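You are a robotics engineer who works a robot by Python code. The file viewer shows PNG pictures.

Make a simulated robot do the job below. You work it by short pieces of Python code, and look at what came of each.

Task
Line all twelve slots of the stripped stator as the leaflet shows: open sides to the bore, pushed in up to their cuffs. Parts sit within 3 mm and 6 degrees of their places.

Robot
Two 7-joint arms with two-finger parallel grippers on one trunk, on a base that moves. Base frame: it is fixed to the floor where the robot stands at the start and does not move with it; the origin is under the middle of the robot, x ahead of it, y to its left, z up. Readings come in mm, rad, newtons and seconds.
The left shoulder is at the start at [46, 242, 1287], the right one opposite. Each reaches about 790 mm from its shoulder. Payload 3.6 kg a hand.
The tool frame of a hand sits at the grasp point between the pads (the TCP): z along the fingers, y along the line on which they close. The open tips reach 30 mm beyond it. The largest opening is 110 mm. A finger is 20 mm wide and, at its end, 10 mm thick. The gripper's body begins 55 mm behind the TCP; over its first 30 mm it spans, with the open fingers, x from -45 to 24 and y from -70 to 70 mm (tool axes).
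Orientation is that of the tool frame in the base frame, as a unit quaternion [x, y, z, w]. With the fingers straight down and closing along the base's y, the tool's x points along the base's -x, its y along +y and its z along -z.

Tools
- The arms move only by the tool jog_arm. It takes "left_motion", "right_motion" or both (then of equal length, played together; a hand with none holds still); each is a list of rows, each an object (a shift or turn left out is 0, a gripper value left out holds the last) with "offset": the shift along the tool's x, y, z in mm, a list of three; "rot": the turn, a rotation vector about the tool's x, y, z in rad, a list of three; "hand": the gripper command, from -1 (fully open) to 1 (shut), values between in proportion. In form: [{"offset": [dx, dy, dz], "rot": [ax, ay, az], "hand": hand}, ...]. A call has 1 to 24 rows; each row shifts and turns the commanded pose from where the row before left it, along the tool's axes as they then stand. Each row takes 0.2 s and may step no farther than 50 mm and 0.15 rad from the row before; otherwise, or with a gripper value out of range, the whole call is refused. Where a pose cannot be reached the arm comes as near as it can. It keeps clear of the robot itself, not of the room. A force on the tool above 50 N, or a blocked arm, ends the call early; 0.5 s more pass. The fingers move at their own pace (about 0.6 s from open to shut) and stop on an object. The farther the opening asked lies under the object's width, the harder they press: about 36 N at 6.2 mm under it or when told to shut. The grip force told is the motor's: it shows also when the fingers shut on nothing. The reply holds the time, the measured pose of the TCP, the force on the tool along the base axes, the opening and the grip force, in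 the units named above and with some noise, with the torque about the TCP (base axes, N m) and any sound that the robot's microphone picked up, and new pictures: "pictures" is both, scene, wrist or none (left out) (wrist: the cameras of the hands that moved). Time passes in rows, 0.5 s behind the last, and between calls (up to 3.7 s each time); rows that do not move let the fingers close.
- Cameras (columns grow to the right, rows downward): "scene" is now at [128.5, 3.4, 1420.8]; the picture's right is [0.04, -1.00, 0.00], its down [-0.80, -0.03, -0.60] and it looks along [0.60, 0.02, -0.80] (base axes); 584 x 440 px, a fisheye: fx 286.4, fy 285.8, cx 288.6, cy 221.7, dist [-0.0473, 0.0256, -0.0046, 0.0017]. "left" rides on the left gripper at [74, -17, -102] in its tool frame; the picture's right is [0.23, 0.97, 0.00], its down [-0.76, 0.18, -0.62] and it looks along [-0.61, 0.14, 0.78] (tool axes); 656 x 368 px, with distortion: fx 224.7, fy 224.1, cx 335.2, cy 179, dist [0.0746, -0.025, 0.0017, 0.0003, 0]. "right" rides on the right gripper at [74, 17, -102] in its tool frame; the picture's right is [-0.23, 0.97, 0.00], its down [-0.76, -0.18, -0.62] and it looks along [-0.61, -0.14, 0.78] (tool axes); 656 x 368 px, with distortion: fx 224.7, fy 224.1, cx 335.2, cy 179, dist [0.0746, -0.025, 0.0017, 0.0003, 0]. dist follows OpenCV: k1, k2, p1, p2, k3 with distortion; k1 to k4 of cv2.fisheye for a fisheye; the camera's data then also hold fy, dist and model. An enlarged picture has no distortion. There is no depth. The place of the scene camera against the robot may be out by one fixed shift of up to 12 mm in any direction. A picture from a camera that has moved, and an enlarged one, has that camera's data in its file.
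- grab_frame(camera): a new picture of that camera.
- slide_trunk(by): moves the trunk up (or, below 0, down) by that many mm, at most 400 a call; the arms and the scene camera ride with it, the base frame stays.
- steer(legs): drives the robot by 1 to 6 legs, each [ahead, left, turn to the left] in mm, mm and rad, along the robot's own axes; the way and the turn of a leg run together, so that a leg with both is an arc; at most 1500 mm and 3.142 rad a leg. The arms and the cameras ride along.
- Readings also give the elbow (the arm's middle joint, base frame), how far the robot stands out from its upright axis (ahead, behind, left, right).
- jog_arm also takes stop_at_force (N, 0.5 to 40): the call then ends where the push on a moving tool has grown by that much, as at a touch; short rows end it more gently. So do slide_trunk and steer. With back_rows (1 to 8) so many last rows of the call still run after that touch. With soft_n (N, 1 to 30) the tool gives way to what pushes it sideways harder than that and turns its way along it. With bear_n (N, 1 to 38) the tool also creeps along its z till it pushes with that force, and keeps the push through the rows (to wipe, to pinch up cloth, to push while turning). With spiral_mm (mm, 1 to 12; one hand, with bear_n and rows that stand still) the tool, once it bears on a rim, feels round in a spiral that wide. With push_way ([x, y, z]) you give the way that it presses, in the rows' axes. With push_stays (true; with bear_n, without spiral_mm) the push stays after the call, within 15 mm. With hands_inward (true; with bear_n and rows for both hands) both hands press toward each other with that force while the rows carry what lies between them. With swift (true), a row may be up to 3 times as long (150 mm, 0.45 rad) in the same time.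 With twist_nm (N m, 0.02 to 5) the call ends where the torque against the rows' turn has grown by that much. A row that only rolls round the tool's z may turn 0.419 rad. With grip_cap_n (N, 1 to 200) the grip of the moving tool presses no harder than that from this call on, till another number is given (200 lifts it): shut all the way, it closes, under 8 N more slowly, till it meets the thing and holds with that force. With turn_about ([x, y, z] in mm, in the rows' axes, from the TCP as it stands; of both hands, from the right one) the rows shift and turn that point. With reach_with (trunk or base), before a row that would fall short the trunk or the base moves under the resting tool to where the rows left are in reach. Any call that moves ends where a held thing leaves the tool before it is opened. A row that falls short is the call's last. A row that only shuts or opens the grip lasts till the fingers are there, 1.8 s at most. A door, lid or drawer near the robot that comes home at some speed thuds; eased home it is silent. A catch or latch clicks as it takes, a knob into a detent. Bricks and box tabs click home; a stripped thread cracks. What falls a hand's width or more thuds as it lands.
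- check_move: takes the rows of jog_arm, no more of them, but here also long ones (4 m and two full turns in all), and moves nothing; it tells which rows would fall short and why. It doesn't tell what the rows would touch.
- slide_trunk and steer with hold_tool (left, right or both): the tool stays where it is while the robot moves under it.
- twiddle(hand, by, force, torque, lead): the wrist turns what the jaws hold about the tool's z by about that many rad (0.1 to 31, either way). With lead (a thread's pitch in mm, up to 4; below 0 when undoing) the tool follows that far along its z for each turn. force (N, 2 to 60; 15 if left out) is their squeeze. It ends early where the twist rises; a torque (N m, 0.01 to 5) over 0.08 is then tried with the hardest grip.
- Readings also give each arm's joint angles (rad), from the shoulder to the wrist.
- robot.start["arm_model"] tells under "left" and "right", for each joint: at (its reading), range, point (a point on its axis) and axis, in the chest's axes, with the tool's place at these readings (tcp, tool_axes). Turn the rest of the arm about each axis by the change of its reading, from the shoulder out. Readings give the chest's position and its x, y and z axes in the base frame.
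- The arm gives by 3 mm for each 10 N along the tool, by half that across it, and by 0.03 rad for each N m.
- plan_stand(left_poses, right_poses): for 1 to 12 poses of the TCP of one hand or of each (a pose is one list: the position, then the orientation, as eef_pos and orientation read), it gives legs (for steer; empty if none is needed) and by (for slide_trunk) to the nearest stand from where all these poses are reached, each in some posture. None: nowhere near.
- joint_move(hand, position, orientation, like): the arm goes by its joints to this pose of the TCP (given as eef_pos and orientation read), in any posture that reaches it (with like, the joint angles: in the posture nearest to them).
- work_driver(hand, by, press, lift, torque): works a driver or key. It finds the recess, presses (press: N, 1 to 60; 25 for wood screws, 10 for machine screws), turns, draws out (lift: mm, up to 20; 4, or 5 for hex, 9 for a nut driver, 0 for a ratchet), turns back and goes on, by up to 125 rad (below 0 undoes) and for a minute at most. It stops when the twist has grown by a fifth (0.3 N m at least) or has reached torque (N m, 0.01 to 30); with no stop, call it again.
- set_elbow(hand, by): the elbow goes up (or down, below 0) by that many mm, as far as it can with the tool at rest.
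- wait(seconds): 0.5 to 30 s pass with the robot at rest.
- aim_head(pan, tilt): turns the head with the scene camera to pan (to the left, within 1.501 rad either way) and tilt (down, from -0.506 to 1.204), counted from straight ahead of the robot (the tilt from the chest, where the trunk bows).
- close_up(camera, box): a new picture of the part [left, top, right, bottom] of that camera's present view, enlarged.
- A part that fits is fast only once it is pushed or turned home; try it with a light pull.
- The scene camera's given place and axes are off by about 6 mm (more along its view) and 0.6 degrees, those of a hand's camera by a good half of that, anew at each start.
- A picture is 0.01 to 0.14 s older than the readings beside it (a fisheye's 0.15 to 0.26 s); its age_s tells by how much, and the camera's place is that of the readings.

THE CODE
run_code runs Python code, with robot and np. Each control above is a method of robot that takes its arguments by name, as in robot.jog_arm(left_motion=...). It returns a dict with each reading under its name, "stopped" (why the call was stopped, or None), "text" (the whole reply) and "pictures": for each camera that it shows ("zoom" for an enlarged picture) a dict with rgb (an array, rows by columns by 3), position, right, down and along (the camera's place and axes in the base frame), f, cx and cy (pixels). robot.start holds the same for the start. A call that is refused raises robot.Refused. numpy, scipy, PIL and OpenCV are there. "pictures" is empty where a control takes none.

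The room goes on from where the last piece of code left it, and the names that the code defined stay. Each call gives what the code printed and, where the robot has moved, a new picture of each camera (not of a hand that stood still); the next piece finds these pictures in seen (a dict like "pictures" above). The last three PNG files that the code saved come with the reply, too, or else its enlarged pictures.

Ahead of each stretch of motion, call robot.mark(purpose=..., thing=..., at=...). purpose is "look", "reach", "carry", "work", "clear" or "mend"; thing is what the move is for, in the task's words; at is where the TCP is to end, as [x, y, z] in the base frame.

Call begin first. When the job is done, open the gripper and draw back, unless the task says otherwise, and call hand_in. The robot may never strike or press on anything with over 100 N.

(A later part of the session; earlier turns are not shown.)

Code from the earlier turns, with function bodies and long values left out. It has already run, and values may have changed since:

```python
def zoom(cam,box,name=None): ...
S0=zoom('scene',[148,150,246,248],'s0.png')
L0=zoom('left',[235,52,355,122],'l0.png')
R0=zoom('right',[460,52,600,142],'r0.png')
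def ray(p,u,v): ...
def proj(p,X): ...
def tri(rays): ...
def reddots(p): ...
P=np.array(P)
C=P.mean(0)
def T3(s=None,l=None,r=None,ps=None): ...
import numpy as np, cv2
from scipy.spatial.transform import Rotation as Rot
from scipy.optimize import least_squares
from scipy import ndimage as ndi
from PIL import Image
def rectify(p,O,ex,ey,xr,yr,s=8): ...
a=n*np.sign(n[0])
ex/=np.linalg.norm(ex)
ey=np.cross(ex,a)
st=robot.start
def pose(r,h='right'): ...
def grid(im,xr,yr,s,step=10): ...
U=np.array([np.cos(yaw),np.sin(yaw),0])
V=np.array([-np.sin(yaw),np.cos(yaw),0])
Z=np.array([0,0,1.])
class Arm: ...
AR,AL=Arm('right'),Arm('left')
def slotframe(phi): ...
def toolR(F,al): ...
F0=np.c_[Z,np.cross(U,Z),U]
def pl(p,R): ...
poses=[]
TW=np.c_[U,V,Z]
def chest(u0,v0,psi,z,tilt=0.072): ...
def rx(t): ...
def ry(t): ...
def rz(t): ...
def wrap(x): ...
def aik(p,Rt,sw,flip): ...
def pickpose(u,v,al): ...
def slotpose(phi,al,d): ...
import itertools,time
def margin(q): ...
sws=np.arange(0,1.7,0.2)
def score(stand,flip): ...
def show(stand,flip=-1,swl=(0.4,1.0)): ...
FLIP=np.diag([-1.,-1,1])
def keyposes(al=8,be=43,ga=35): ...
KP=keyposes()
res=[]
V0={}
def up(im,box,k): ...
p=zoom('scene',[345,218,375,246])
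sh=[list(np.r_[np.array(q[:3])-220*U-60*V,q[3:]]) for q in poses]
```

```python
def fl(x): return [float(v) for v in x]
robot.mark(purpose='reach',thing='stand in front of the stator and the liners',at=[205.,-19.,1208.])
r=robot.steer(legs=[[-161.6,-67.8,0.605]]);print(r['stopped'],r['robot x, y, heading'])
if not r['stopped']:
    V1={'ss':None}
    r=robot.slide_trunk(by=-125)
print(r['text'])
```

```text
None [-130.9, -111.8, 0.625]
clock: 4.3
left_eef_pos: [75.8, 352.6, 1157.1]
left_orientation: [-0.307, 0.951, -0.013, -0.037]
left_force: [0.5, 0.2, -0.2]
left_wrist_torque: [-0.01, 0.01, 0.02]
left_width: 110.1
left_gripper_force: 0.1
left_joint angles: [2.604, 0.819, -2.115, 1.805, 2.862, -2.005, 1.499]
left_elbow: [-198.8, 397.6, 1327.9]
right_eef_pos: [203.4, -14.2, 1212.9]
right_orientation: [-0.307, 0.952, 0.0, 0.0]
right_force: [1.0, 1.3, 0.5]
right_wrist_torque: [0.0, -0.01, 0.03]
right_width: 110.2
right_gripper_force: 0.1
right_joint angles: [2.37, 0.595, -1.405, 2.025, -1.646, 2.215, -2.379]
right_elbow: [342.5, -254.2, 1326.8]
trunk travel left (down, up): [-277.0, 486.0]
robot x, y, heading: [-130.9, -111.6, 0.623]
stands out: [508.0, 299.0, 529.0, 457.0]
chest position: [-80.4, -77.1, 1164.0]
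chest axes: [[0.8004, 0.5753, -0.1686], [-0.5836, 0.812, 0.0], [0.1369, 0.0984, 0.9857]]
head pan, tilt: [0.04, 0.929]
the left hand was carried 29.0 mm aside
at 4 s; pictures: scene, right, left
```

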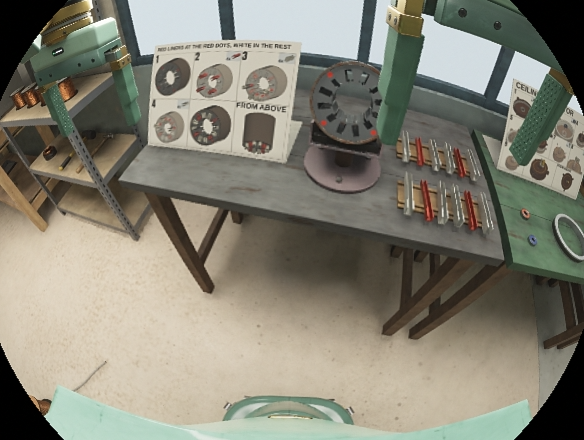

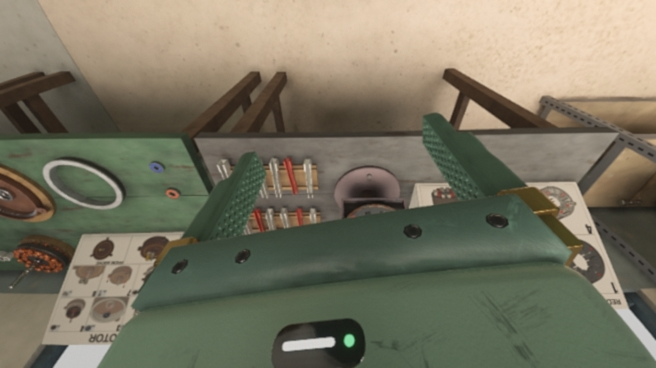

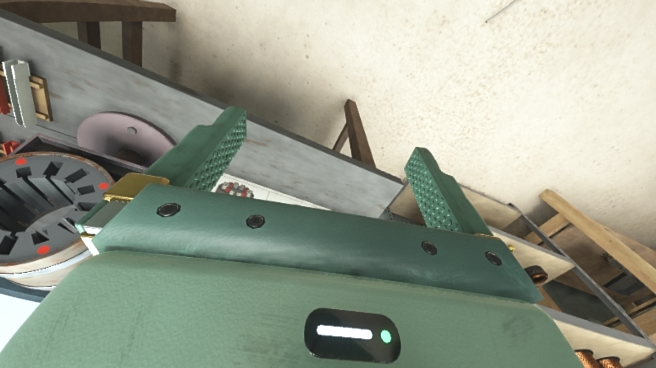

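```python
cur=r
cp=np.array(r['chest position']);cR=np.array(r['chest axes']).T
def show2(flip=-1,swl=(0.4,1.0)):
    for k,(p,Rt) in KP:
        ms=[margin(aik(cR.T@(p-cp),cR.T@Rt,sw,flip)) for sw in sws]
        print(str(k).ljust(24),*[np.round(x,2) if x is not None else None for x in [aik(cR.T@(p-cp),cR.T@Rt,sw,flip) for sw in swl]],''.join('#' if m>0.2 else '+' if m>0.02 else '.' for m in ms))
show2(swl=(0.7,))
V1={}
V1['ss']=zoom('scene',[305,55,390,150],'a.png')
V1['sn']=zoom('scene',[392,135,500,238],'b.png')
V1['ls']=zoom('left',[0,140,130,290],'c.png')
V1['rn']=zoom('right',[210,145,330,235])
for k,p in V1.items():print(k,p['f'],p['position']@TW)
print(proj(V1['ss'],P),reddots(V1['ss']))
print(proj(V1['ls'],P),reddots(V1['ls']))
```

```text
('pick', 433, -168, 8)   [ 0.23  0.5  -0.65  1.9  -0.63 -1.12  1.71] +########
('pick', 433, -383, 8)   [-0.19  0.51  0.15  1.88 -0.49 -0.31  1.19] #++++####
('pick', 615, -168, 43)  [ 0.94  0.37 -0.61  1.2   0.52 -1.25 -2.1 ] #########
('pick', 615, -383, 35)  [ 0.67  0.67 -0.25  1.25  0.68 -0.86 -2.61] .++######
('pick', 615, -210, 43)  [ 0.9   0.44 -0.55  1.25  0.56 -1.22 -2.18] #########
('pick', 615, -336, 43)  [ 0.79  0.62 -0.36  1.25  0.74 -1.1  -2.47] +########
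('pre',)                 [ 0.14  0.56 -0.69  2.15 -0.55 -1.31  1.68] +########
(15, 115)                [ 0.9   0.15 -0.84  2.18  0.45 -2.53 -0.06] .####....
(15, 22)                 [ 0.93  0.2  -0.77  1.89  0.23 -2.04 -0.27] +########
(45, 115)                [ 0.93  0.12 -0.83  2.15  0.35 -2.41 -0.69] .+###++.+
(45, 12)                 [ 0.97  0.18 -0.77  1.83  0.16 -1.91 -0.86] +########
(75, 115)                [ 0.96  0.08 -0.84  2.11  0.28 -2.29 -1.29] .+#######
(75, 22)                 [ 0.99  0.14 -0.78  1.83  0.14 -1.86 -1.41] +########
(105, 115)               [ 0.76  0.21 -0.92  2.06 -0.51 -1.44  1.18] .########
(105, 22)                [ 0.82  0.21 -0.83  1.75 -0.62 -1.15  1.28] +########
(135, 115)               [ 0.69  0.33 -0.81  2.13 -0.33 -0.98  0.48] .########
(135, 12)                [ 0.78  0.3  -0.74  1.74 -0.49 -0.64  0.56] #########
(165, 115)               [ 0.79  0.29 -0.77  2.19  0.29 -1.37 -0.1 ] +########
(165, 22)                [ 0.85  0.3  -0.72  1.86  0.27 -1.01 -0.26] #########
(195, 115)               [ 0.88  0.33 -0.67  2.15  0.87 -1.55 -0.63] #########
(195, 22)                [ 0.93  0.34 -0.65  1.81  0.87 -1.23 -0.91] #########
(225, 115)               [ 1.01  0.25 -0.68  2.06  1.27 -2.11 -0.74] +########
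(225, 12)                [ 1.07  0.26 -0.67  1.68  1.12 -1.71 -1.14] #########
(255, 115)               [ 1.11  0.13 -0.71  1.92  1.83 -2.92 -0.51] ....+####
(255, 22)                [ 1.16  0.15 -0.7   1.59  1.29 -2.26 -1.21] +########
(285, 115)               [ 0.84  0.13 -0.92  2.14  0.6  -2.54  1.66] .####+++#
(285, 22)                [ 0.88  0.17 -0.83  1.85  0.36 -2.03  1.37] +########
(315, 115)               [ 0.84  0.15 -0.89  2.17  0.61 -2.62  1.15] .###+...+
(315, 12)                [ 0.88  0.2  -0.8   1.85  0.33 -2.04  0.83] +########
(345, 115)               [ 0.86  0.16 -0.86  2.19  0.55 -2.61  0.57] .###+....
(345, 22)                [ 0.9   0.21 -0.79  1.9   0.3  -2.08  0.3 ] +########
ss 1284.8 [   3.671  -10.716 1294.1  ]
sn 971.1 [   3.671  -10.716 1294.1  ]
ls 581.2 [ 150.256  264.152 1263.2  ]
rn 931.9 [ 104.04  -91.77 1312.2 ]
[[453.431 222.526]
 [186.486 190.734]
 [382.722 495.588]
 [144.44  459.574]] [[185.789 171.709]
 [142.93  446.986]
 [386.627 483.785]]
[[-120.803  219.52 ]
 [ 143.44   278.285]
 [  86.619   58.107]
 [ 290.985  118.422]] [[ 93.144  53.431]
 [294.603 114.071]
 [151.059 270.691]]
at 4 s; pictures: a.png, b.png, c.png
```

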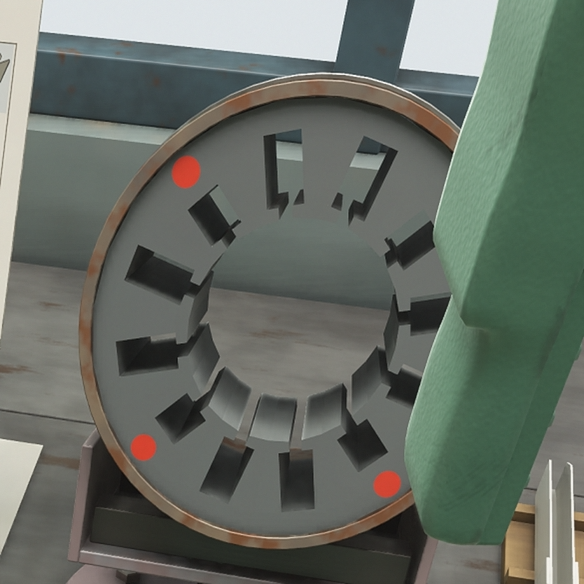

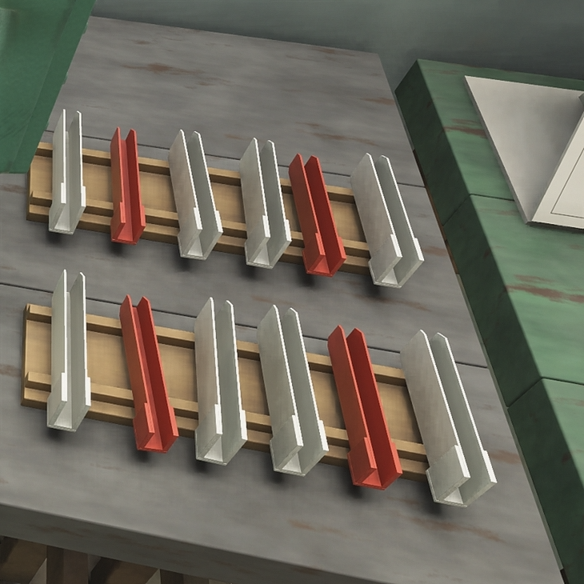

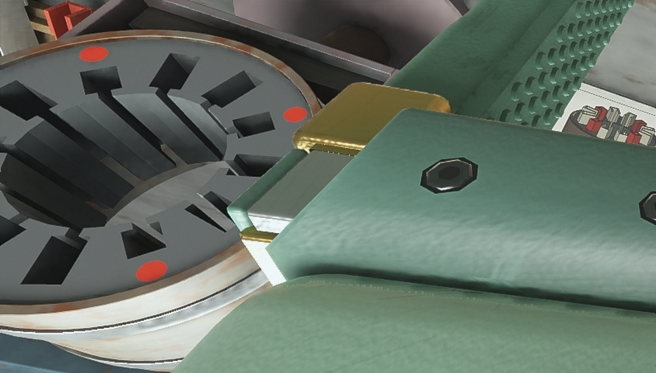

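```python
cp0=cp.copy()
KP=keyposes(al=6,be=43,ga=30)
KP=[(k,(slotpose(k[0],30,k[1]) if k[0] in (195,255) else v)) for k,v in KP]
for du,dv in ((0,0),(-30,0),(-50,0),(-70,0),(-50,30),(-30,40)):
    cp=cp0+du*U+dv*V
    s=np.array([[margin(aik(cR.T@(p-cp),cR.T@Rt,sw,-1)) for sw in sws] for k,(p,Rt) in KP])
    print(du,dv,s[:7].min(0).round(2),s[7:].min(0).round(2))
cp=cp0-50*U+10*V;show2(swl=(0.7,))
```

```text
0 0 [-0.11 -0.01 -0.    0.02  0.15  0.32  0.38  0.36  0.32] [-0.28  0.16  0.04  0.02  0.12  0.03 -0.14 -0.14  0.03]
-30 0 [-0.07 -0.06  0.    0.04  0.16  0.31  0.32  0.27  0.23] [-0.12  0.16  0.21  0.25  0.33  0.3   0.24  0.25  0.32]
-50 0 [-0.03 -0.12  0.    0.04  0.16  0.26  0.25  0.2   0.15] [-0.01  0.12  0.16  0.24  0.35  0.43  0.38  0.4   0.45]
-70 0 [-0.03 -0.08 -0.07  0.01  0.01  0.01  0.01  0.01  0.01] [0.05 0.07 0.1  0.19 0.29 0.4  0.51 0.51 0.51]
-50 30 [-0.05 -0.04 -0.11 -0.05  0.05  0.2   0.19  0.13  0.07] [0.04 0.14 0.15 0.22 0.31 0.37 0.37 0.37 0.37]
-30 40 [-0.03 -0.07 -0.08 -0.07  0.01  0.17  0.23  0.17  0.11] [-0.04  0.18  0.17  0.2   0.28  0.28  0.28  0.28  0.28]
('pick', 433, -168, 6)   [ 0.32  0.47 -0.6   1.73 -0.69 -0.97  1.71] +########
('pick', 433, -383, 6)   [-0.03  0.56  0.08  1.7  -0.65 -0.26  1.36] #+..+####
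('pick', 615, -168, 43)  [ 1.11  0.29 -0.64  0.83  0.52 -1.02 -2.27] #########
('pick', 615, -383, 30)  [ 0.86  0.62 -0.37  0.91  0.69 -0.57 -2.8 ] ...+###++
('pick', 615, -210, 43)  [ 1.08  0.37 -0.6   0.89  0.58 -1.02 -2.35] #########
('pick', 615, -336, 43)  [ 1.02  0.56 -0.48  0.86  0.79 -0.92 -2.67] .++######
('pre',)                 [ 0.21  0.53 -0.6   2.02 -0.57 -1.14  1.63] +########
(15, 115)                [ 0.93  0.21 -0.75  2.08  0.4  -2.25 -0.22] +########
(15, 22)                 [ 0.98  0.23 -0.72  1.75  0.23 -1.81 -0.38] +########
(45, 115)                [ 0.98  0.18 -0.75  2.04  0.36 -2.19 -0.8 ] +########
(45, 12)                 [ 1.04  0.2  -0.72  1.68  0.18 -1.72 -0.95] +########
(75, 115)                [ 1.02  0.13 -0.76  1.99  0.32 -2.12 -1.37] +########
(75, 22)                 [ 1.07  0.16 -0.73  1.67  0.17 -1.7  -1.48] +########
(105, 115)               [ 0.83  0.21 -0.83  1.96 -0.36 -1.41  1.14] +########
(105, 22)                [ 0.91  0.2  -0.78  1.61 -0.49 -1.1   1.22] +########
(135, 115)               [ 0.74  0.34 -0.74  1.99 -0.3  -0.83  0.45] #########
(135, 12)                [ 0.87  0.29 -0.71  1.55 -0.54 -0.48  0.59] +++######
(165, 115)               [ 0.87  0.28 -0.74  2.04  0.32 -1.36 -0.11] +########
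(165, 22)                [ 0.94  0.27 -0.71  1.69  0.27 -1.   -0.26] #########
(195, 115)               [ 0.93  0.27 -0.71  2.03  0.68 -1.64 -0.55] +########
(195, 22)                [ 1.    0.26 -0.69  1.67  0.62 -1.27 -0.78] #########
(225, 115)               [ 1.06  0.29 -0.64  1.9   1.24 -1.95 -0.93] +########
(225, 12)                [ 1.15  0.26 -0.66  1.46  1.13 -1.57 -1.32] #########
(255, 115)               [ 1.06  0.15 -0.73  1.89  1.19 -2.47 -1.  ] +########
(255, 22)                [ 1.12  0.16 -0.71  1.54  0.9  -1.98 -1.41] +########
(285, 115)               [ 0.86  0.18 -0.84  2.04  0.44 -2.23  1.44] .########
(285, 22)                [ 0.92  0.19 -0.78  1.71  0.28 -1.8   1.25] +########
(315, 115)               [ 0.86  0.21 -0.81  2.08  0.45 -2.28  0.91] +########
(315, 12)                [ 0.93  0.22 -0.75  1.71  0.26 -1.79  0.71] +########
(345, 115)               [ 0.89  0.23 -0.78  2.09  0.43 -2.29  0.35] +########
(345, 22)                [ 0.94  0.24 -0.73  1.77  0.26 -1.84  0.18] +########
at 4 s; pictures: none, as the robot has not moved
```

```python
from scipy.spatial.transform import Slerp
def uvz(u,v,z):return u*U+v*V+z*Z
def rv(R):return Rot.from_matrix(R).as_rotvec()
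def Rv(v):return Rot.from_rotvec(v).as_matrix()
def hand_of(w):return float(np.clip(1-2*w/110,-1,1))
def rows_from(p0,R0,seq):
    rows=[]
    for it in seq:
        p,R=it[0],it[1]
        row={'offset':fl(R0.T@(p-p0)),'rot':fl(rv(R0.T@R))}
        if len(it)>2 and it[2] is not None:row['hand']=hand_of(it[2])
        rows.append(row);p0,R0=p,R
    return rows
def lin(p0,R0,p1,R1,n=None,w=None,ms=45,mr=0.14):
    d=rv(R0.T@R1)
    if n is None:n=int(max(1,np.ceil(np.linalg.norm(p1-p0)/ms),np.ceil(np.linalg.norm(d)/mr)))
    return [(p0+(p1-p0)*i/n,R0@Rv(d*i/n),w) for i in range(1,n+1)]
pL,RL=pose(cur,'left');pR,RR=pose(cur)
def camtool(pic,p,R):
    return R.T@(pic['position']-p),R.T@np.c_[pic['right'],pic['down'],pic['along']]
cLt,cLR=camtool(V1['ls'],pL,RL);cRt,cRR=camtool(V1['rn'],pR,RR);print(cLt,cLR,cRt,cRR)
hd=np.array([np.cos(.623),np.sin(.623),0])
RD=np.c_[-U,V,-Z]
for yw,pt in ((-0.3,0.6),(-0.4,0.7),(-0.5,0.7)):
    Rn=Rv(Z*yw)@Rv(-V*pt)@RD;c=uvz(280,280,1200);pn=c-Rn@cLt;M=Rn@cLR
    cam={'position':c,'right':M[:,0],'down':M[:,1],'along':M[:,2],'f':224.7,'cx':335.2,'cy':179}
    print(yw,pt,pn@TW,proj(cam,P).round(),np.linalg.norm(rv(RL.T@Rn)),np.linalg.norm(pn+40*hd-pL))
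    print(robot.check_move(left_motion=rows_from(pL,RL,lin(pL,RL,pn+40*hd,Rn)))['text'])
cp=cp0-40*hd
q0=np.array(cur['right_joint angles'])
Rpre=toolR(F0,20)@FLIP;ppre=uvz(310,-215,950)
q1=aik(cR.T@(ppre-cp),cR.T@Rpre,0.9,-1);print(q0,q1)
for t in np.linspace(0,1,9):
    p,Rt=AR.fk(q0+(q1-q0)*t);print(((cp+cR@p)@TW).round(),(cR@Rt)[:,2]@TW)
```

```text
[  71.693  -16.758 -100.76 ] [[ 0.227 -0.761 -0.608]
 [ 0.974  0.178  0.142]
 [ 0.    -0.624  0.781]] [ 75.111  18.211 -99.3  ] [[-0.228 -0.761 -0.607]
 [ 0.974 -0.177 -0.143]
 [ 0.001 -0.624  0.781]]
-0.3 0.6 [ 395.832  261.71  1157.32 ] [[130. 123.]
 [194. 127.]
 [134.  50.]
 [199.  51.]] 0.8477344168719271 227.42021503437488
every row is in reach
-0.4 0.7 [ 396.818  248.804 1169.12 ] [[168. 110.]
 [224. 112.]
 [166.  40.]
 [224.  35.]] 0.9842269657599239 230.41637532508378
every row is in reach
-0.5 0.7 [ 393.12   237.298 1169.12 ] [[199. 121.]
 [249. 120.]
 [197.  56.]
 [248.  48.]] 1.0466416696719445 228.91479716249452
every row is in reach
[ 2.37   0.595 -1.405  2.025 -1.646  2.215 -2.379] [ 0.287  0.771 -0.597  2.451  0.147 -1.689  1.615]
[ 141. -103. 1212.] [ 0.001 -0.001 -1.   ]
[ 126.  -43. 1178.] [-0.239  0.328 -0.914]
[ 102.    8. 1182.] [-0.477  0.633 -0.61 ]
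[ 106.   37. 1215.] [-0.52   0.841 -0.147]
[ 155.   38. 1244.] [-0.273  0.919  0.285]
[ 236.    9. 1230.] [0.186 0.854 0.485]
[ 309.  -47. 1161.] [0.655 0.658 0.37 ]
[ 339. -125. 1054.] [0.933 0.358 0.029]
[ 310. -215.  950.] [ 0.94   0.    -0.342]
at 4 s; pictures: scene
```

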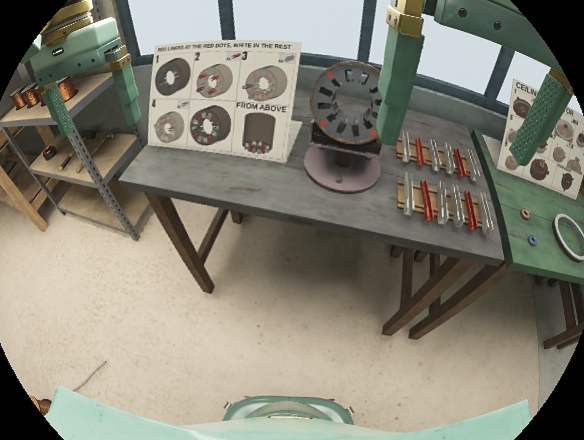

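```python
Rpre=toolR(F0,45)
for vv in (-210,-336):
    ppre=uvz(530,vv,950)
    q1=aik(cR.T@(ppre-cp),cR.T@Rpre,1.0,-1);print(q1)
    for t in np.linspace(0,1,9):
        p,Rt=AR.fk(q0+(q1-q0)*t);print(((cp+cR@p)@TW).round(),(cR@Rt)[:,2]@TW)
```

```text
[ 1.12   0.647 -0.83   1.498  0.923 -1.52  -1.873]
[ 141. -103. 1212.] [ 0.001 -0.001 -1.   ]
[ 133.  -37. 1218.] [-0.257  0.357 -0.898]
[ 136.   20. 1261.] [-0.458  0.687 -0.564]
[ 183.   53. 1323.] [-0.426  0.901 -0.086]
[ 283.   50. 1362.] [-0.1    0.944  0.316]
[ 411.   10. 1339.] [0.393 0.814 0.428]
[ 517.  -55. 1241.] [0.805 0.563 0.189]
[ 560. -133. 1096.] [ 0.925  0.269 -0.269]
[ 530. -210.  950.] [ 0.707  0.    -0.707]
[ 0.977  0.879 -0.643  1.508  1.031 -1.347 -2.149]
[ 141. -103. 1212.] [ 0.001 -0.001 -1.   ]
[ 133.  -46. 1222.] [-0.281  0.367 -0.887]
[ 142.   -0. 1269.] [-0.478  0.701 -0.528]
[ 199.   16. 1333.] [-0.419  0.908 -0.033]
[ 307.   -7. 1370.] [-0.063  0.927  0.369]
[ 437.  -69. 1341.] [0.441 0.767 0.466]
[ 538. -157. 1239.] [0.842 0.496 0.21 ]
[ 572. -251. 1093.] [ 0.942  0.214 -0.258]
[ 530. -336.  950.] [ 0.707  0.    -0.707]
at 4 s; pictures: none, as the robot has not moved
```

```python
def brief(r,h='right'):
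    p,R=pose(r,h)
    print('stop:',r['stopped'],'| t',r['clock'],'| uvz',(p@TW).round(1),'| F',r[h+'_force'],'| w',r[h+'_width'],r[h+'_gripper_force'],'| q',r[h+'_joint angles'],'| chest',r['chest position'])
    ex_=[l for l in r['text'].split('\n') if not any(l.startswith(k) for k in ('clock','left_','right_','trunk travel','robot x','stands out','chest','head pan'))]
    if ex_:print('  ',ex_)
ppre=uvz(490,-336,985)
robot.mark(purpose='reach',thing='red liner on the far rack',at=fl(ppre))
r=robot.steer(legs=[[-40.,0.,0.]]);brief(r);print(r['robot x, y, heading'])
cp=np.array(r['chest position']);cR=np.array(r['chest axes']).T
q1=aik(cR.T@(ppre-cp),cR.T@Rpre,1.0,-1)
try:
    r=robot.joint_move(hand='right',position=fl(ppre),orientation=fl(Rot.from_matrix(Rpre).as_quat()),like=fl(q1));brief(r)
except robot.Refused as e: print('refused',e)
cur=r
Rn=Rv(Z*-0.3)@Rv(-V*0.6)@RD;pn=uvz(280,280,1200)-Rn@np.array([74,-17,-101.])
pL,RL=pose(cur,'left')
rows=rows_from(pL,RL,lin(pL,RL,pn,Rn))
ck=robot.check_move(left_motion=rows)['text'];print(ck)
if 'every' in ck:
    robot.mark(purpose='look',thing='stator slots, from the side',at=fl(pn))
    cur=robot.jog_arm(left_motion=rows);brief(cur,'left')
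```

```text
stop: None | t 5.8 | uvz [ 141.8 -100.8 1211.2] | F [0.5, 0.7, 0.4] | w 110.2 0.0 | q [2.37, 0.595, -1.405, 2.023, -1.646, 2.215, -2.379] | chest [-113.9, -98.4, 1164.5]
[-163.1, -136.2, 0.623]
stop: None | t 11.0 | uvz [ 489.2 -336.6  984.6] | F [-0.6, 0.1, 0.5] | w 110.2 0.0 | q [0.918, 0.974, -0.56, 1.731, 1.126, -1.506, -2.028] | chest [-113.8, -98.5, 1164.5]
every row is in reach
stop: None | t 12.9 | uvz [ 398.9  260.8 1159. ] | F [0.0, -0.7, 1.1] | w 110.1 0.1 | q [2.105, 0.625, -1.667, 1.333, 2.105, -1.384, 0.607] | chest [-114.0, -99.8, 1164.6]
   ["left joints allow a turn about the tool's z of: [3.665, -2.793]"]
at 13 s; pictures: scene, right, left
```

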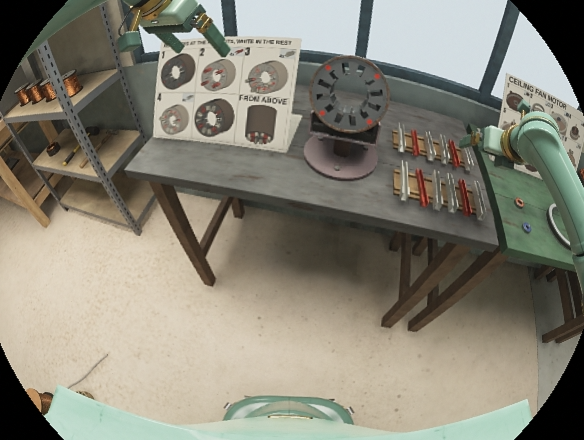

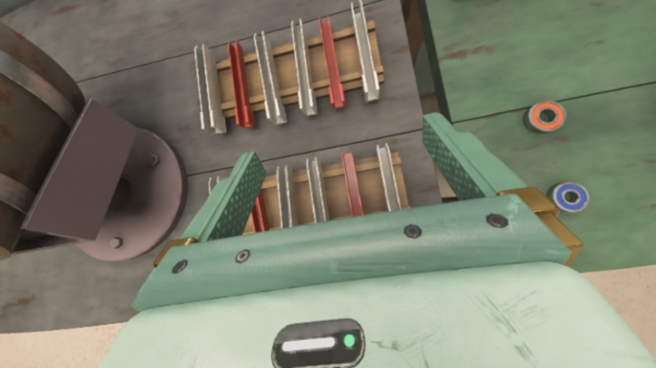

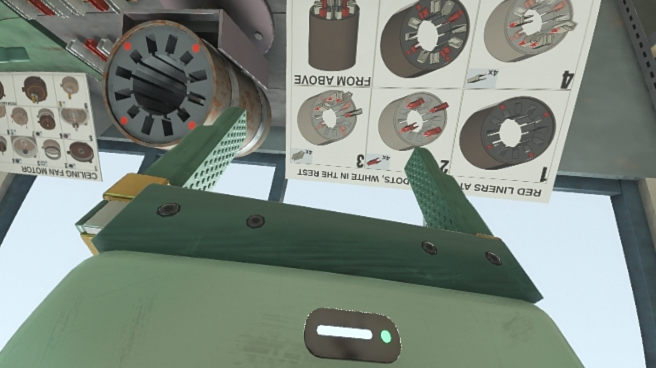

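```python
V2={}
V2['ss']=zoom('scene',[303,50,395,138])
V2['sn']=zoom('scene',[388,118,495,226])
V2['ls']=zoom('left',[98,15,235,152],'c.png')
V2['rf']=zoom('right',[190,0,390,138],'b.png')
V2['sh']=zoom('scene',[452,105,545,185],'a.png')
V2['rr']=zoom('right',[285,0,390,118])
cur2=cur
for k,p in V2.items():print(k,p['f'],p['position']@TW)
print(cur['text'])
r=robot.grab_frame(camera='right');print(r.keys(),r['text'])
for i in range(3):print(robot.grab_frame(camera='right')['pictures']['right']['position'])
```

```text
ss 1321.4 [ -35.646  -19.415 1295.2  ]
sn 969.6 [ -35.646  -19.415 1295.2  ]
ls 631.9 [ 280.769  279.961 1200.5  ]
rf 627.9 [ 469.202 -354.803 1107.2  ]
sh 741.7 [ -35.646  -19.415 1295.2  ]
rr 740.0 [ 469.202 -354.803 1107.2  ]
clock: 12.9
left_eef_pos: [263.7, 397.0, 1159.0]
left_orientation: [-0.05, 0.954, 0.015, 0.294]
left_force: [0.0, -0.7, 1.1]
left_wrist_torque: [0.0, 0.01, 0.0]
left_width: 110.1
left_gripper_force: 0.1
left_joint angles: [2.105, 0.625, -1.667, 1.333, 2.105, -1.384, 0.607]
left_elbow: [-128.9, 384.1, 1257.0]
right_eef_pos: [582.2, -116.2, 985.0]
right_orientation: [0.905, 0.188, 0.375, -0.076]
right_force: [-0.3, -0.6, 0.2]
right_wrist_torque: [-0.02, -0.03, -0.01]
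right_width: 110.2
right_gripper_force: 0.0
right_joint angles: [0.915, 0.972, -0.562, 1.728, 1.122, -1.503, -2.03]
right_elbow: [304.9, -402.3, 1040.6]
left joints allow a turn about the tool's z of: [3.665, -2.793]
trunk travel left (down, up): [-277.0, 486.0]
robot x, y, heading: [-163.1, -136.1, 0.623]
stands out: [711.0, 298.0, 470.0, 567.0]
chest position: [-114.0, -99.8, 1164.6]
chest axes: [[0.8004, 0.5753, -0.1682], [-0.5837, 0.812, 0.0], [0.1366, 0.0982, 0.9858]]
head pan, tilt: [0.04, 0.929]
dict_keys(['stopped', 'text', 'taken', 'pictures']) taken
[ 571.1 -141.  1107.2]
[ 571.1 -141.  1107.2]
[ 571.1 -141.  1107.2]
at 13 s; pictures: c.png, b.png, a.png
```

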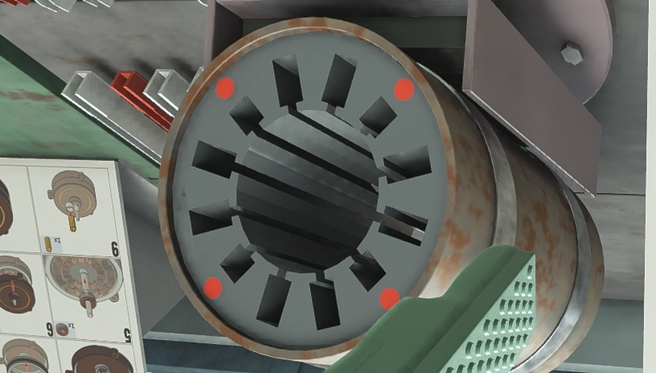

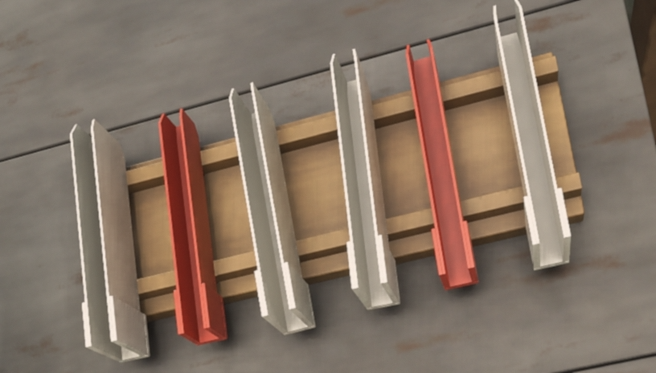

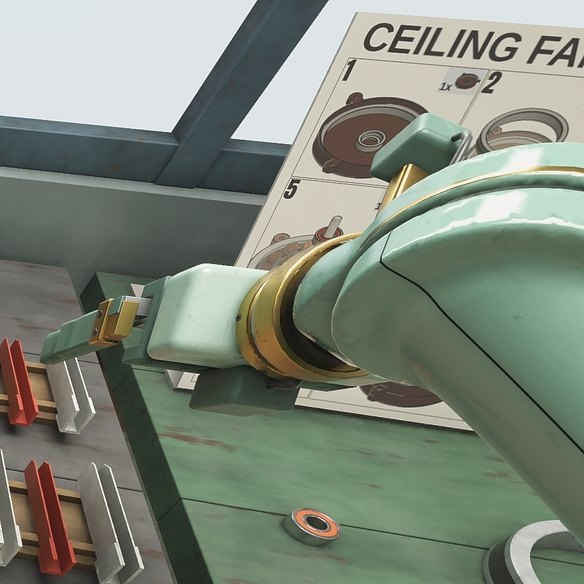

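```python
def Uloop(wo,wi,hb,hi,ht,s):
    return np.array([[ht,-wo,s],[hb,-wo,s],[hb,wo,s],[ht,wo,s],[ht,wi,s],[hi,wi,s],[hi,-wi,s],[ht,-wi,s]])
DN=['w','t','Hw','Hr','wc','cb','Lc','L','Ln','dn','dt','db']
D0=np.array([6.2,1.2,22.8,15,8,1.8,22,88,6,1.3,1.3,1.3])
def liner_geo(D,red,tris=False):
    w,t,Hw,Hr,wc,cb,Lc,L,Ln,dn,dt,db=D;H=Hr if red else Hw
    lo=[Uloop(wc,w-t,-cb,t,H,-Lc),Uloop(wc,w-t,-cb,t,H,0),Uloop(w,w-t,0,t,H,0),Uloop(w,w-t,0,t,H,L),Uloop(w-dn,w-t-dn,db,t+db,H-dt,L+Ln)]
    E=[]
    for k in (0,2,3):
        for i in (0,1,2,3,4,7):E.append((lo[k][i],lo[k+1][i]))
    for k in (0,4):
        for i in range(8):E.append((lo[k][i],lo[k][(i+1)%8]))
    for i in range(3):E.append((lo[1][i],lo[1][i+1]))
    E+= [(lo[1][0],lo[2][0]),(lo[1][3],lo[2][3])]
    if not tris:return np.array(E)
    Q=[(lo[k][i],lo[k][(i+1)%8],lo[k+1][(i+1)%8],lo[k+1][i]) for k in range(4) for i in range(8)]
    for k in (0,4):Q+=[lo[k][[0,1,6,7]],lo[k][[1,2,5,6]],lo[k][[2,3,4,5]]]
    Q=np.array(Q);return np.concatenate([Q[:,[0,1,2]],Q[:,[0,2,3]]])
SN=['ri','rw','rr','hw','rd','dr']
SD0=np.array([44.2,68,60.2,6.7,70.7,5.3])
def stator_geo(SD):
    ri,rw,rr,hw,rd,dr=SD;E=[]
    for phi in range(15,360,30):
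        c,s=np.cos(np.radians(phi)),np.sin(np.radians(phi));e=np.array([c,-s,0]);t=np.array([s,c,0])  # local y points down
        ro=rr if phi%90==45 else rw
        E+=[(ro*e-hw*t,ro*e+hw*t),(ri*e-hw*t,ro*e-hw*t),(ri*e+hw*t,ro*e+hw*t),(ri*e-hw*t,ri*e-2.5*t),(ri*e+hw*t,ri*e+2.5*t)]
        if phi%90==45:
            for k in range(12):
                d=np.cos(k*np.pi/6)*e+np.sin(k*np.pi/6)*t;n_=np.cross(d,[0,0,1]);m=rd*e+dr*d-np.array([0,0,0.15]);E.append((m-0.3*n_,m+0.3*n_))
    return np.array(E)
def pad_geo(w):
    E=[]
    for y in (-w/2,w/2):E+=[([10,y,-20],[10,y,28]),([-10,y,-15],[-10,y,28]),([-8,y,30],[8,y,30])]
    return np.array(E,float)
def hidden(o,X,T):
    if T is None or len(T)==0:return np.zeros(len(X),bool)
    d=X-o;e1=T[:,1]-T[:,0];e2=T[:,2]-T[:,0];s=o-T[:,0];n_=np.cross(e1,e2);q=np.cross(s,e1)
    det=-d@n_.T;det[np.abs(det)<1e-9]=1e-9
    u=d@np.cross(e2,s).T/det;v=d@q.T/det;t=(e2*q).sum(1)/det
    L=np.linalg.norm(d,axis=1)[:,None]
    return ((u>=0)&(v>=0)&(u+v<=1)&(t>0)&(t<1-0.05/L)&(np.linalg.norm(n_,axis=1)>1e-6)).any(1)
def grads(p):
    if 'gx' not in p:
        im=np.sqrt(p['rgb'].astype(np.float32)*255);im=p['rgb'].astype(np.float32)
        p['gx']=np.dstack([ndi.gaussian_filter(im[...,c],0.7,order=(0,1)) for c in range(3)]);p['gy']=np.dstack([ndi.gaussian_filter(im[...,c],0.7,order=(1,0)) for c in range(3)])
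    return p['gx'],p['gy']
def gmag(p,uv,nn):
    gx,gy=grads(p);uv=uv.astype(np.float32)
    g=cv2.remap(gx,uv[...,0],uv[...,1],cv2.INTER_CUBIC)*nn[...,0:1]+cv2.remap(gy,uv[...,0],uv[...,1],cv2.INTER_CUBIC)*nn[...,1:2]
    return np.linalg.norm(g,axis=-1)
def samples(p,cam,E,T=None,step=5):
    A=proj(cam,E[:,0]);B=proj(cam,E[:,1]);Ls=np.linalg.norm(B-A,axis=1)
    idx=[];ts=[]
    for i,l in enumerate(Ls):
        k=int(min(max(1,l//step),25));idx+=[i]*k;ts+=list((np.arange(k)+0.5)/k)
    idx=np.array(idx);ts=np.array(ts);X=E[idx,0]+(E[idx,1]-E[idx,0])*ts[:,None];uv=proj(cam,X)
    h,w=p['rgb'].shape[:2]
    ok=(uv[:,0]>3)&(uv[:,0]<w-4)&(uv[:,1]>3)&(uv[:,1]<h-4)&~hidden(cam['position'],X,T)
    d=(B-A)[idx]/np.maximum(Ls[idx,None],1e-6);nn=np.c_[-d[:,1],d[:,0]]
    return idx[ok],ts[ok],uv[ok],nn[ok]
def measure(p,cam,E,T=None,search=0,rng=1.5,thr=5,step=5):
    idx,ts,uv,nn=samples(p,cam,E,T,step)
    if len(idx)<8:return None
    sh=np.zeros(2)
    if search:
        g=np.arange(-search,search+0.1,1.0);S=np.array(np.meshgrid(g,g)).reshape(2,-1).T
        sc=np.sqrt(gmag(p,uv[None]+S[:,None],np.broadcast_to(nn,(len(S),)+nn.shape))).sum(1);sh=S[sc.argmax()]
    o=np.arange(-rng,rng+0.01,0.1)
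    G=gmag(p,(uv+sh)[:,None]+o[None,:,None]*nn[:,None],np.broadcast_to(nn[:,None],(len(nn),len(o),2)))
    k=G.argmax(1);ok=(k>0)&(k<len(o)-1)&(G.max(1)>thr)
    return dict(idx=idx[ok],ts=ts[ok],uv=(uv+sh+o[k][:,None]*nn)[ok],nn=nn[ok],sh=sh,frac=ok.mean())
def eres(m,cam,E):
    X=E[m['idx'],0]+(E[m['idx'],1]-E[m['idx'],0])*m['ts'][:,None]
    return ((proj(cam,X)-m['uv'])*m['nn']).sum(1)
def corr(p,e,so=None):
    M=np.c_[p['right'],p['down'],p['along']];pos=p['position']+M@e[:3];M=M@Rv(e[3:6]/1000)
    if so is not None:
        Rz=rz(so[2]/1000);pos=Rz@pos+np.array([so[0],so[1],0]);M=Rz@M
    return dict(position=pos,right=M[:,0],down=M[:,1],along=M[:,2],f=p['f'],cx=p['cx'],cy=p['cy'])
def draw(p,cam,items,k=2,box=None):
    im=cv2.resize(p['rgb'],None,fx=k,fy=k,interpolation=cv2.INTER_CUBIC)
    for it in items:
        E,T=it[:2];col=it[2] if len(it)>2 else (0,255,255)
        for u,v in samples(p,cam,E,T,3)[2]:cv2.circle(im,(int(round((u+.5)*k-.5)),int(round((v+.5)*k-.5))),1,col,-1)
    if box is not None:im=im[box[1]*k:box[3]*k,box[0]*k:box[2]*k]
    return im
# liners: (u of shoulder, v, yaw), near rack 0-5, far rack 6-11
LP0=np.array([[443,-168.5,0],[441,-218,0.085],[440,-255,-0.037],[443,-297,0],[447,-339,0],[443,-382.5,0],[627,-168.5,0],[628,-211.5,0],[623,-257,0.04],[626,-302,-0.035],[628,-339,0],[627,-382.5,0]],float)
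RED=[i%6 in (1,4) for i in range(12)]
def lpose(lp,z):return uvz(lp[0],lp[1],z),rz(lp[2])@F0
def W(E,o,R):return E@R.T+o
RS0=np.c_[ex,-ey,a]
ims=[]
p=V2['sh'];pR,RR=pose(cur2)
Image.fromarray(grid(rectify(p,pR,RR[:,2],RR[:,0],(-220,50),(-90,110),3),(-220,50),(-90,110),3,20)).save('a.png')
views=[(0,k,p) for k,p in V0.items()]+[(1,k,p) for k,p in V1.items()]+[(2,k,p) for k,p in V2.items() if k!='sh']
for s_,k,p in views:
    if k[1]=='s':
        m=measure(p,p,W(stator_geo(SD0),C,RS0),None,24,2.5);print(s_,k,m['sh'],round(m['frac'],2))
    else:
        out=[]
        for i in range(12):
            o,R=lpose(LP0[i],830.5);m=measure(p,p,W(liner_geo(D0,RED[i]),o,R),W(liner_geo(D0,RED[i],1),o,R),14,1.5)
            if m:out.append((i,tuple(int(x) for x in m['sh']),round(float(m['frac']),2)))
        print(s_,k,out)
```

```text
0 sn [(0, (0, 1), 0.93), (1, (3, 3), 0.84), (2, (-1, 0), 0.91), (3, (0, 0), 0.9), (4, (5, 5), 0.82), (5, (0, 0), 0.92), (7, (0, 2), 0.85), (8, (0, 2), 0.89), (9, (0, 2), 0.95), (10, (2, 2), 0.92), (11, (0, 0), 0.95)]
0 sf [(0, (-1, -3), 0.86), (1, (2, 0), 0.74), (2, (-1, -2), 0.92), (3, (-2, -3), 0.91), (4, (3, 2), 0.84), (6, (0, 1), 0.93), (7, (0, 2), 0.84), (8, (0, 1), 0.9), (9, (0, 1), 0.91), (10, (2, 1), 0.82), (11, (0, 0), 0.92)]
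0 ss [-6. -5.] 0.83
0 ln [(0, (0, -9), 0.91), (1, (-1, -13), 0.85), (2, (3, -10), 0.87), (3, (3, -10), 0.87), (4, (0, -14), 0.75), (5, (5, -10), 0.86)]
0 ls [ 2. -6.] 0.96
0 rn [(0, (0, 0), 0.96), (1, (-1, -1), 0.84), (2, (3, 0), 0.76), (3, (3, -2), 0.88), (4, (0, -4), 0.74), (5, (5, -2), 0.8), (6, (-7, 3), 0.4), (7, (-1, -4), 0.89), (8, (0, -5), 0.88), (9, (1, -5), 0.83)]
0 rf [(2, (4, 1), 0.75), (3, (4, -2), 0.97), (4, (2, -3), 0.68), (5, (6, -2), 0.94), (6, (-3, 14), 0.36), (7, (-2, -6), 0.95), (8, (0, -5), 0.96), (9, (1, -6), 0.95), (10, (-1, -7), 0.75), (11, (2, -6), 0.9)]
0 rs [-7.  4.] 0.87
1 ss [  2. -15.] 0.57
1 sn [(0, (4, -4), 0.89), (1, (6, -2), 0.78), (2, (6, -4), 0.68), (3, (7, -3), 0.66), (4, (10, 1), 0.72), (5, (9, -3), 0.72), (6, (4, -5), 0.82), (7, (4, -4), 0.89), (8, (5, -5), 0.78), (9, (5, -5), 0.86), (10, (7, -4), 0.88), (11, (7, -5), 0.74)]
1 ls [ 7. -5.] 0.89
1 rn [(0, (3, 1), 0.92), (1, (3, 0), 0.81), (2, (6, 2), 0.87), (3, (6, 2), 0.59), (4, (3, 6), 0.31), (5, (8, 2), 0.49), (6, (2, -2), 0.62), (7, (3, -2), 0.52), (8, (4, -1), 0.67), (9, (4, -2), 0.79), (10, (3, -2), 0.74), (11, (4, -3), 0.47)]
2 ss [  0. -16.] 0.7
2 sn [(0, (2, -6), 0.89), (1, (4, -4), 0.88), (2, (3, -6), 0.82), (3, (4, -5), 0.71), (4, (6, -2), 0.9), (5, (5, -6), 0.68), (6, (2, -6), 0.87), (7, (2, -5), 0.87), (8, (2, -5), 0.88), (9, (3, -5), 0.81), (10, (4, -5), 0.91), (11, (4, -6), 0.68)]
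2 ls [7. 0.] 0.97
2 rf [(6, (0, 14), 0.77), (7, (-2, 14), 0.71), (8, (-4, 14), 0.78), (9, (-6, 14), 0.8), (10, (-6, 12), 0.82), (11, (-10, 13), 0.87)]
2 rr [(7, (-3, 7), 0.77), (8, (-6, 11), 0.69), (9, (-7, 14), 0.75), (10, (-8, 10), 0.78), (11, (-12, 14), 0.84)]
at 13 s; pictures: a.png
```

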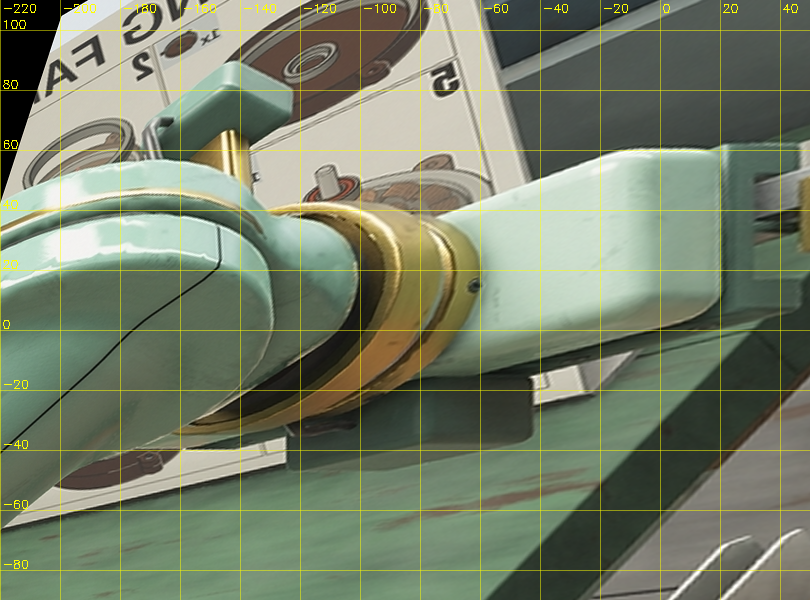

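```python
PADS=[('r',zoom('right',[170,135,290,255]),110.15),('r',zoom('right',[400,100,540,210]),110.15),('l',zoom('left',[160,95,270,200]),110.1),('l',zoom('left',[390,135,500,240]),110.1)]
cRt=np.array([74.2,16.9,-101.]);cLt=np.array([74.2,-16.9,-101.])
def orth(M):u,_,vt=np.linalg.svd(M);return u@vt
cRR=orth(np.array([[-.2275,-.7617,-.6067],[.9738,-.178,-.1417],[0,-.623,.7822]]));cLR=np.diag([1,-1,1])@cRR@np.diag([-1,1,1])
print(camtool(V2['rf'],*pose(cur2)),camtool(st['pictures']['right'],*pose(st)),camtool(V2['ls'],*pose(cur2,'left')),camtool(st['pictures']['left'],*pose(st,'left')),sep='\n')
def toolcam(h,p):
    t,M=(cRt,cRR) if h=='r' else (cLt,cLR)
    return dict(position=t,right=M[:,0],down=M[:,1],along=M[:,2],f=p['f'],cx=p['cx'],cy=p['cy'])
X={'es':np.zeros(6),'el':np.zeros(6),'er':np.zeros(6),'so0':np.zeros(3),'so1':np.zeros(3),'sp':np.zeros(6),'SD':SD0.copy(),'D':D0.copy(),'z':np.array([830.5]),'LP':(LP0*[1,1,1000]).ravel()}
PRI={k:v.copy() for k,v in X.items()}
SIG={'es':np.r_[[8]*3,[8]*3],'el':np.r_[[2.5]*3,[5]*3],'er':np.r_[[2.5]*3,[5]*3],'so0':np.array([3,3,5.]),'so1':np.array([1,1,2.]),'sp':np.full(6,100.),'SD':np.full(6,5.),'D':np.full(12,3.),'z':np.array([50.]),'LP':np.full(36,100.)}
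for k in PRI: PRI[k]=PRI[k].astype(float)
def spose(X):return C+RS0@X['sp'][:3],RS0@Rv(X['sp'][3:]/1000)
def vcam(X,s_,k,p):return corr(p,X['e'+k[0]],X.get('so%d'%s_))
def geos(X):
    g={'S':W(stator_geo(X['SD']),*spose(X))};lg=[liner_geo(X['D'],0),liner_geo(X['D'],1)]
    LP=X['LP'].reshape(12,3)*[1,1,1e-3]
    for i in range(12):g[i]=W(lg[RED[i]],*lpose(LP[i],X['z'][0]))
    return g
def collect(X,search,rng):
    g=geos(X);LP=X['LP'].reshape(12,3)*[1,1,1e-3];M=[]
    T=[W(liner_geo(X['D'],RED[i],1),*lpose(LP[i],X['z'][0])) for i in range(12)]
    for vi,(s_,k,p) in enumerate(views):
        cam=vcam(X,s_,k,p)
        for o in (['S'] if k[1]=='s' else range(12)):
            m=measure(p,cam,g[o],None if o=='S' else np.concatenate(T[max(0,o-1):o+2]),search,rng)
            if m and m['frac']>0.55 and len(m['idx'])>30:M.append((vi,o,m))
    for j,(h,p,w) in enumerate(PADS):
        m=measure(p,corr(toolcam(h,p),X['e'+h]),pad_geo(w),None,search,rng*2,2.5,8)
        if m:M.append((-1-j,'P',m))
    return M
def solve(X,resf,keys,scale=0.4):
    sz=[len(X[k]) for k in keys]
    def un(x):
        Y=dict(X);Y.update(zip(keys,np.split(x,np.cumsum(sz)[:-1])));return Y
    def f(x):
        Y=un(x);r_=resf(Y)/scale;r_=np.sign(r_)*np.sqrt(np.log1p(r_**2))*0.3
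        return np.concatenate([r_]+[(Y[k]-PRI[k])/SIG[k] for k in keys])
    s=least_squares(f,np.concatenate([X[k] for k in keys]),diff_step=None,x_scale='jac',max_nfev=15)
    return un(s.x),s
def resall(Y,M,sep=False):
    g=geos(Y);cams=[vcam(Y,*v) for v in views];out=[]
    for vi,o,m in M:
        if o=='P':
            h,p,w=PADS[-1-vi];out.append(0.3*eres(m,corr(toolcam(h,p),Y['e'+h]),pad_geo(w)))
        else:out.append(eres(m,cams[vi],g[o]))
    return out if sep else np.concatenate(out)
t=time.time()
for search,rng,sc in ((22,1.5,4),(3,2,1),(0,1.5,0.5)):
    M=collect(X,search,rng);X,s=solve(X,lambda Y:resall(Y,M),list(X),sc);print(len(M),np.median(np.abs(resall(X,M))),time.time()-t)
for k in X:print(k,X[k].round(2))
rs=resall(X,M,1)
for vi in range(-4,len(views)):
    rr=[x for x,m in zip(rs,M) if m[0]==vi]
    if rr:print(vi,views[vi][:2] if vi>=0 else '',len(np.concatenate(rr)),np.median(np.abs(np.concatenate(rr))).round(2))
```

```text
(array([  72.152,   18.776, -100.561]), array([[-0.227, -0.763, -0.605],
       [ 0.974, -0.177, -0.143],
       [ 0.002, -0.621,  0.784]]))
(array([  74.601,   16.8  , -100.551]), array([[-0.226, -0.762, -0.607],
       [ 0.974, -0.178, -0.14 ],
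       [-0.001, -0.623,  0.782]]))
(array([  74.588,  -16.766, -100.985]), array([[ 0.227, -0.761, -0.607],
       [ 0.974,  0.177,  0.142],
       [-0.   , -0.624,  0.782]]))
(array([  74.332,  -16.551, -100.849]), array([[ 0.226, -0.763, -0.606],
       [ 0.974,  0.178,  0.14 ],
       [ 0.001, -0.622,  0.783]]))
98 0.28699191949933067 9.725456953048706
100 0.22388176041860042 17.05250096321106
98 0.17547967189279337 24.930454969406128
es [ 4.73  2.42  5.9  -1.38 -6.11 -0.87]
el [-3.03  0.07 -6.83 -1.61  5.84 -2.14]
er [-4.16 -0.14 -4.22  3.37  4.65 -1.7 ]
so0 [ 0.7   1.25 -0.32]
so1 [-0.61  0.77  0.72]
sp [-0.27 -0.12 -2.93 -6.14 -5.31  2.32]
SD [44.09 67.93 59.94  6.66 70.49  5.22]
D [ 6.35  1.32 23.13 15.02  8.07  1.51 22.05 87.07  6.98  0.89  2.88  1.12]
z [834.58]
LP [ 438.45 -166.33    3.83  435.2  -215.43   82.09  435.76 -250.73  -39.65  438.85 -292.17    3.58  440.28 -334.37    3.89  439.04 -375.94    2.81  618.74
 -165.56    3.85  618.82 -207.5     3.85  614.68 -251.98   42.01  617.53 -296.08  -30.41  619.14 -333.34    3.65  619.27 -375.25    2.87]
-4  49 0.22
-3  26 0.98
-2  49 1.25
-1  21 0.31
0 (0, 'sn') 1788 0.16
1 (0, 'sf') 1539 0.13
2 (0, 'ss') 432 0.4
3 (0, 'ln') 1283 0.14
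4 (0, 'ls') 401 0.14
5 (0, 'rn') 1139 0.21
6 (0, 'rf') 1103 0.13
7 (0, 'rs') 378 0.24
8 (1, 'ss') 307 0.88
9 (1, 'sn') 1706 0.26
10 (1, 'ls') 239 0.34
11 (1, 'rn') 888 0.23
12 (2, 'ss') 401 0.16
13 (2, 'sn') 1584 0.22
14 (2, 'ls') 295 0.36
15 (2, 'rf') 1230 0.1
16 (2, 'rr') 984 0.09
at 13 s; pictures: 074_zoom.png, 075_zoom.png, 076_zoom.png
```

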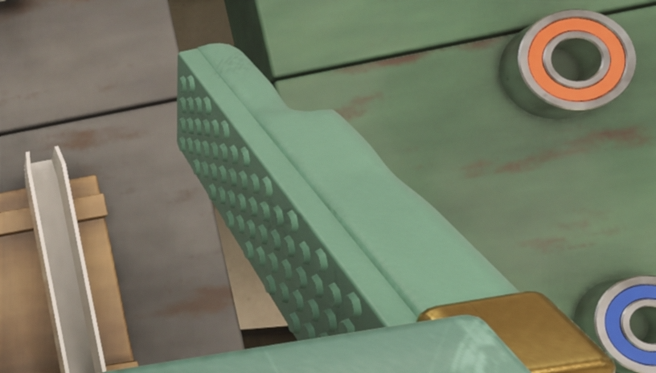

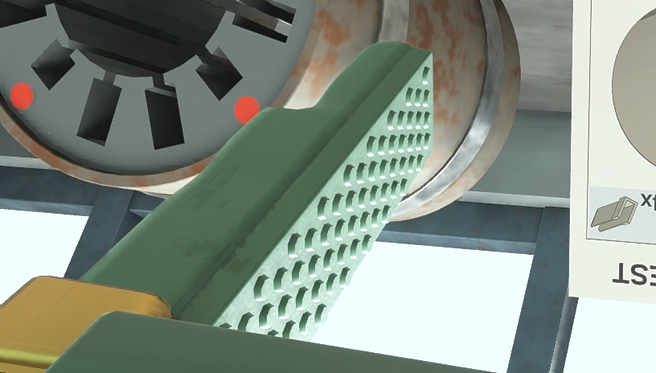

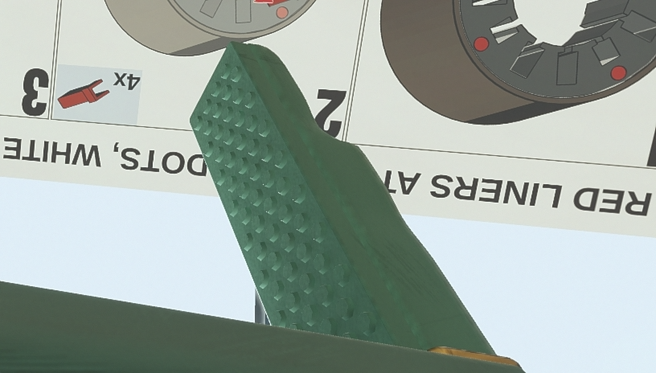

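```python
r=robot.wait(seconds=0.5);brief(r);brief(r,'left');cur=r
g=robot.grab_frame(camera='right')['pictures']['right'];print(g['position'],camtool(g,*pose(r))[0])
g=robot.grab_frame(camera='left')['pictures']['left'];print(g['position'],V2['ls']['position'],camtool(g,*pose(r,'left'))[0])
cp=np.array(r['chest position']);cR=np.array(r['chest axes']).T
p,Rt=AR.fk(np.array(r['right_joint angles']));print(cp+cR@p,r['right_eef_pos'])
ims=[draw(p,corr(toolcam(h,p),X['e'+h]),[(pad_geo(w),None,(255,0,255))],1) for h,p,w in PADS]
Image.fromarray(np.vstack([np.hstack(ims[:2]),np.hstack(ims[2:])])).save('a.png')
g=geos(X);LP=X['LP'].reshape(12,3)*[1,1,1e-3]
T=np.concatenate([W(liner_geo(X['D'],RED[i],1),*lpose(LP[i],X['z'][0])) for i in range(12)])
Image.fromarray(draw(V2['rf'],vcam(X,2,'rf',V2['rf']),[(g[i],T,(0,0,255)) for i in range(6,12)],2)).save('b.png')
Image.fromarray(draw(V1['ss'],vcam(X,1,'ss',V1['ss']),[(g['S'],None)],1)).save('c.png')
```

```text
stop: None | t 13.4 | uvz [ 489.1 -336.5  984.7] | F [0.0, 0.3, -0.8] | w 110.2 0.0 | q [0.915, 0.972, -0.562, 1.73, 1.122, -1.503, -2.03] | chest [-113.9, -99.8, 1164.5]
stop: None | t 13.4 | uvz [ 398.8  260.6 1158.7] | F [-0.3, 0.1, 0.4] | w 110.1 0.1 | q [2.105, 0.627, -1.667, 1.339, 2.1, -1.379, 0.609] | chest [-113.9, -99.8, 1164.5]
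[ 571.1 -141.  1106.9] [  72.181   18.684 -100.534]
[ 147.5  368.  1200.1] [ 147.6  368.  1200.5] [  74.379  -16.519 -101.196]
[ 582.289 -115.122  985.127] [582.2, -116.3, 984.7]
at 13 s; pictures: scene, a.png, b.png, c.png
```

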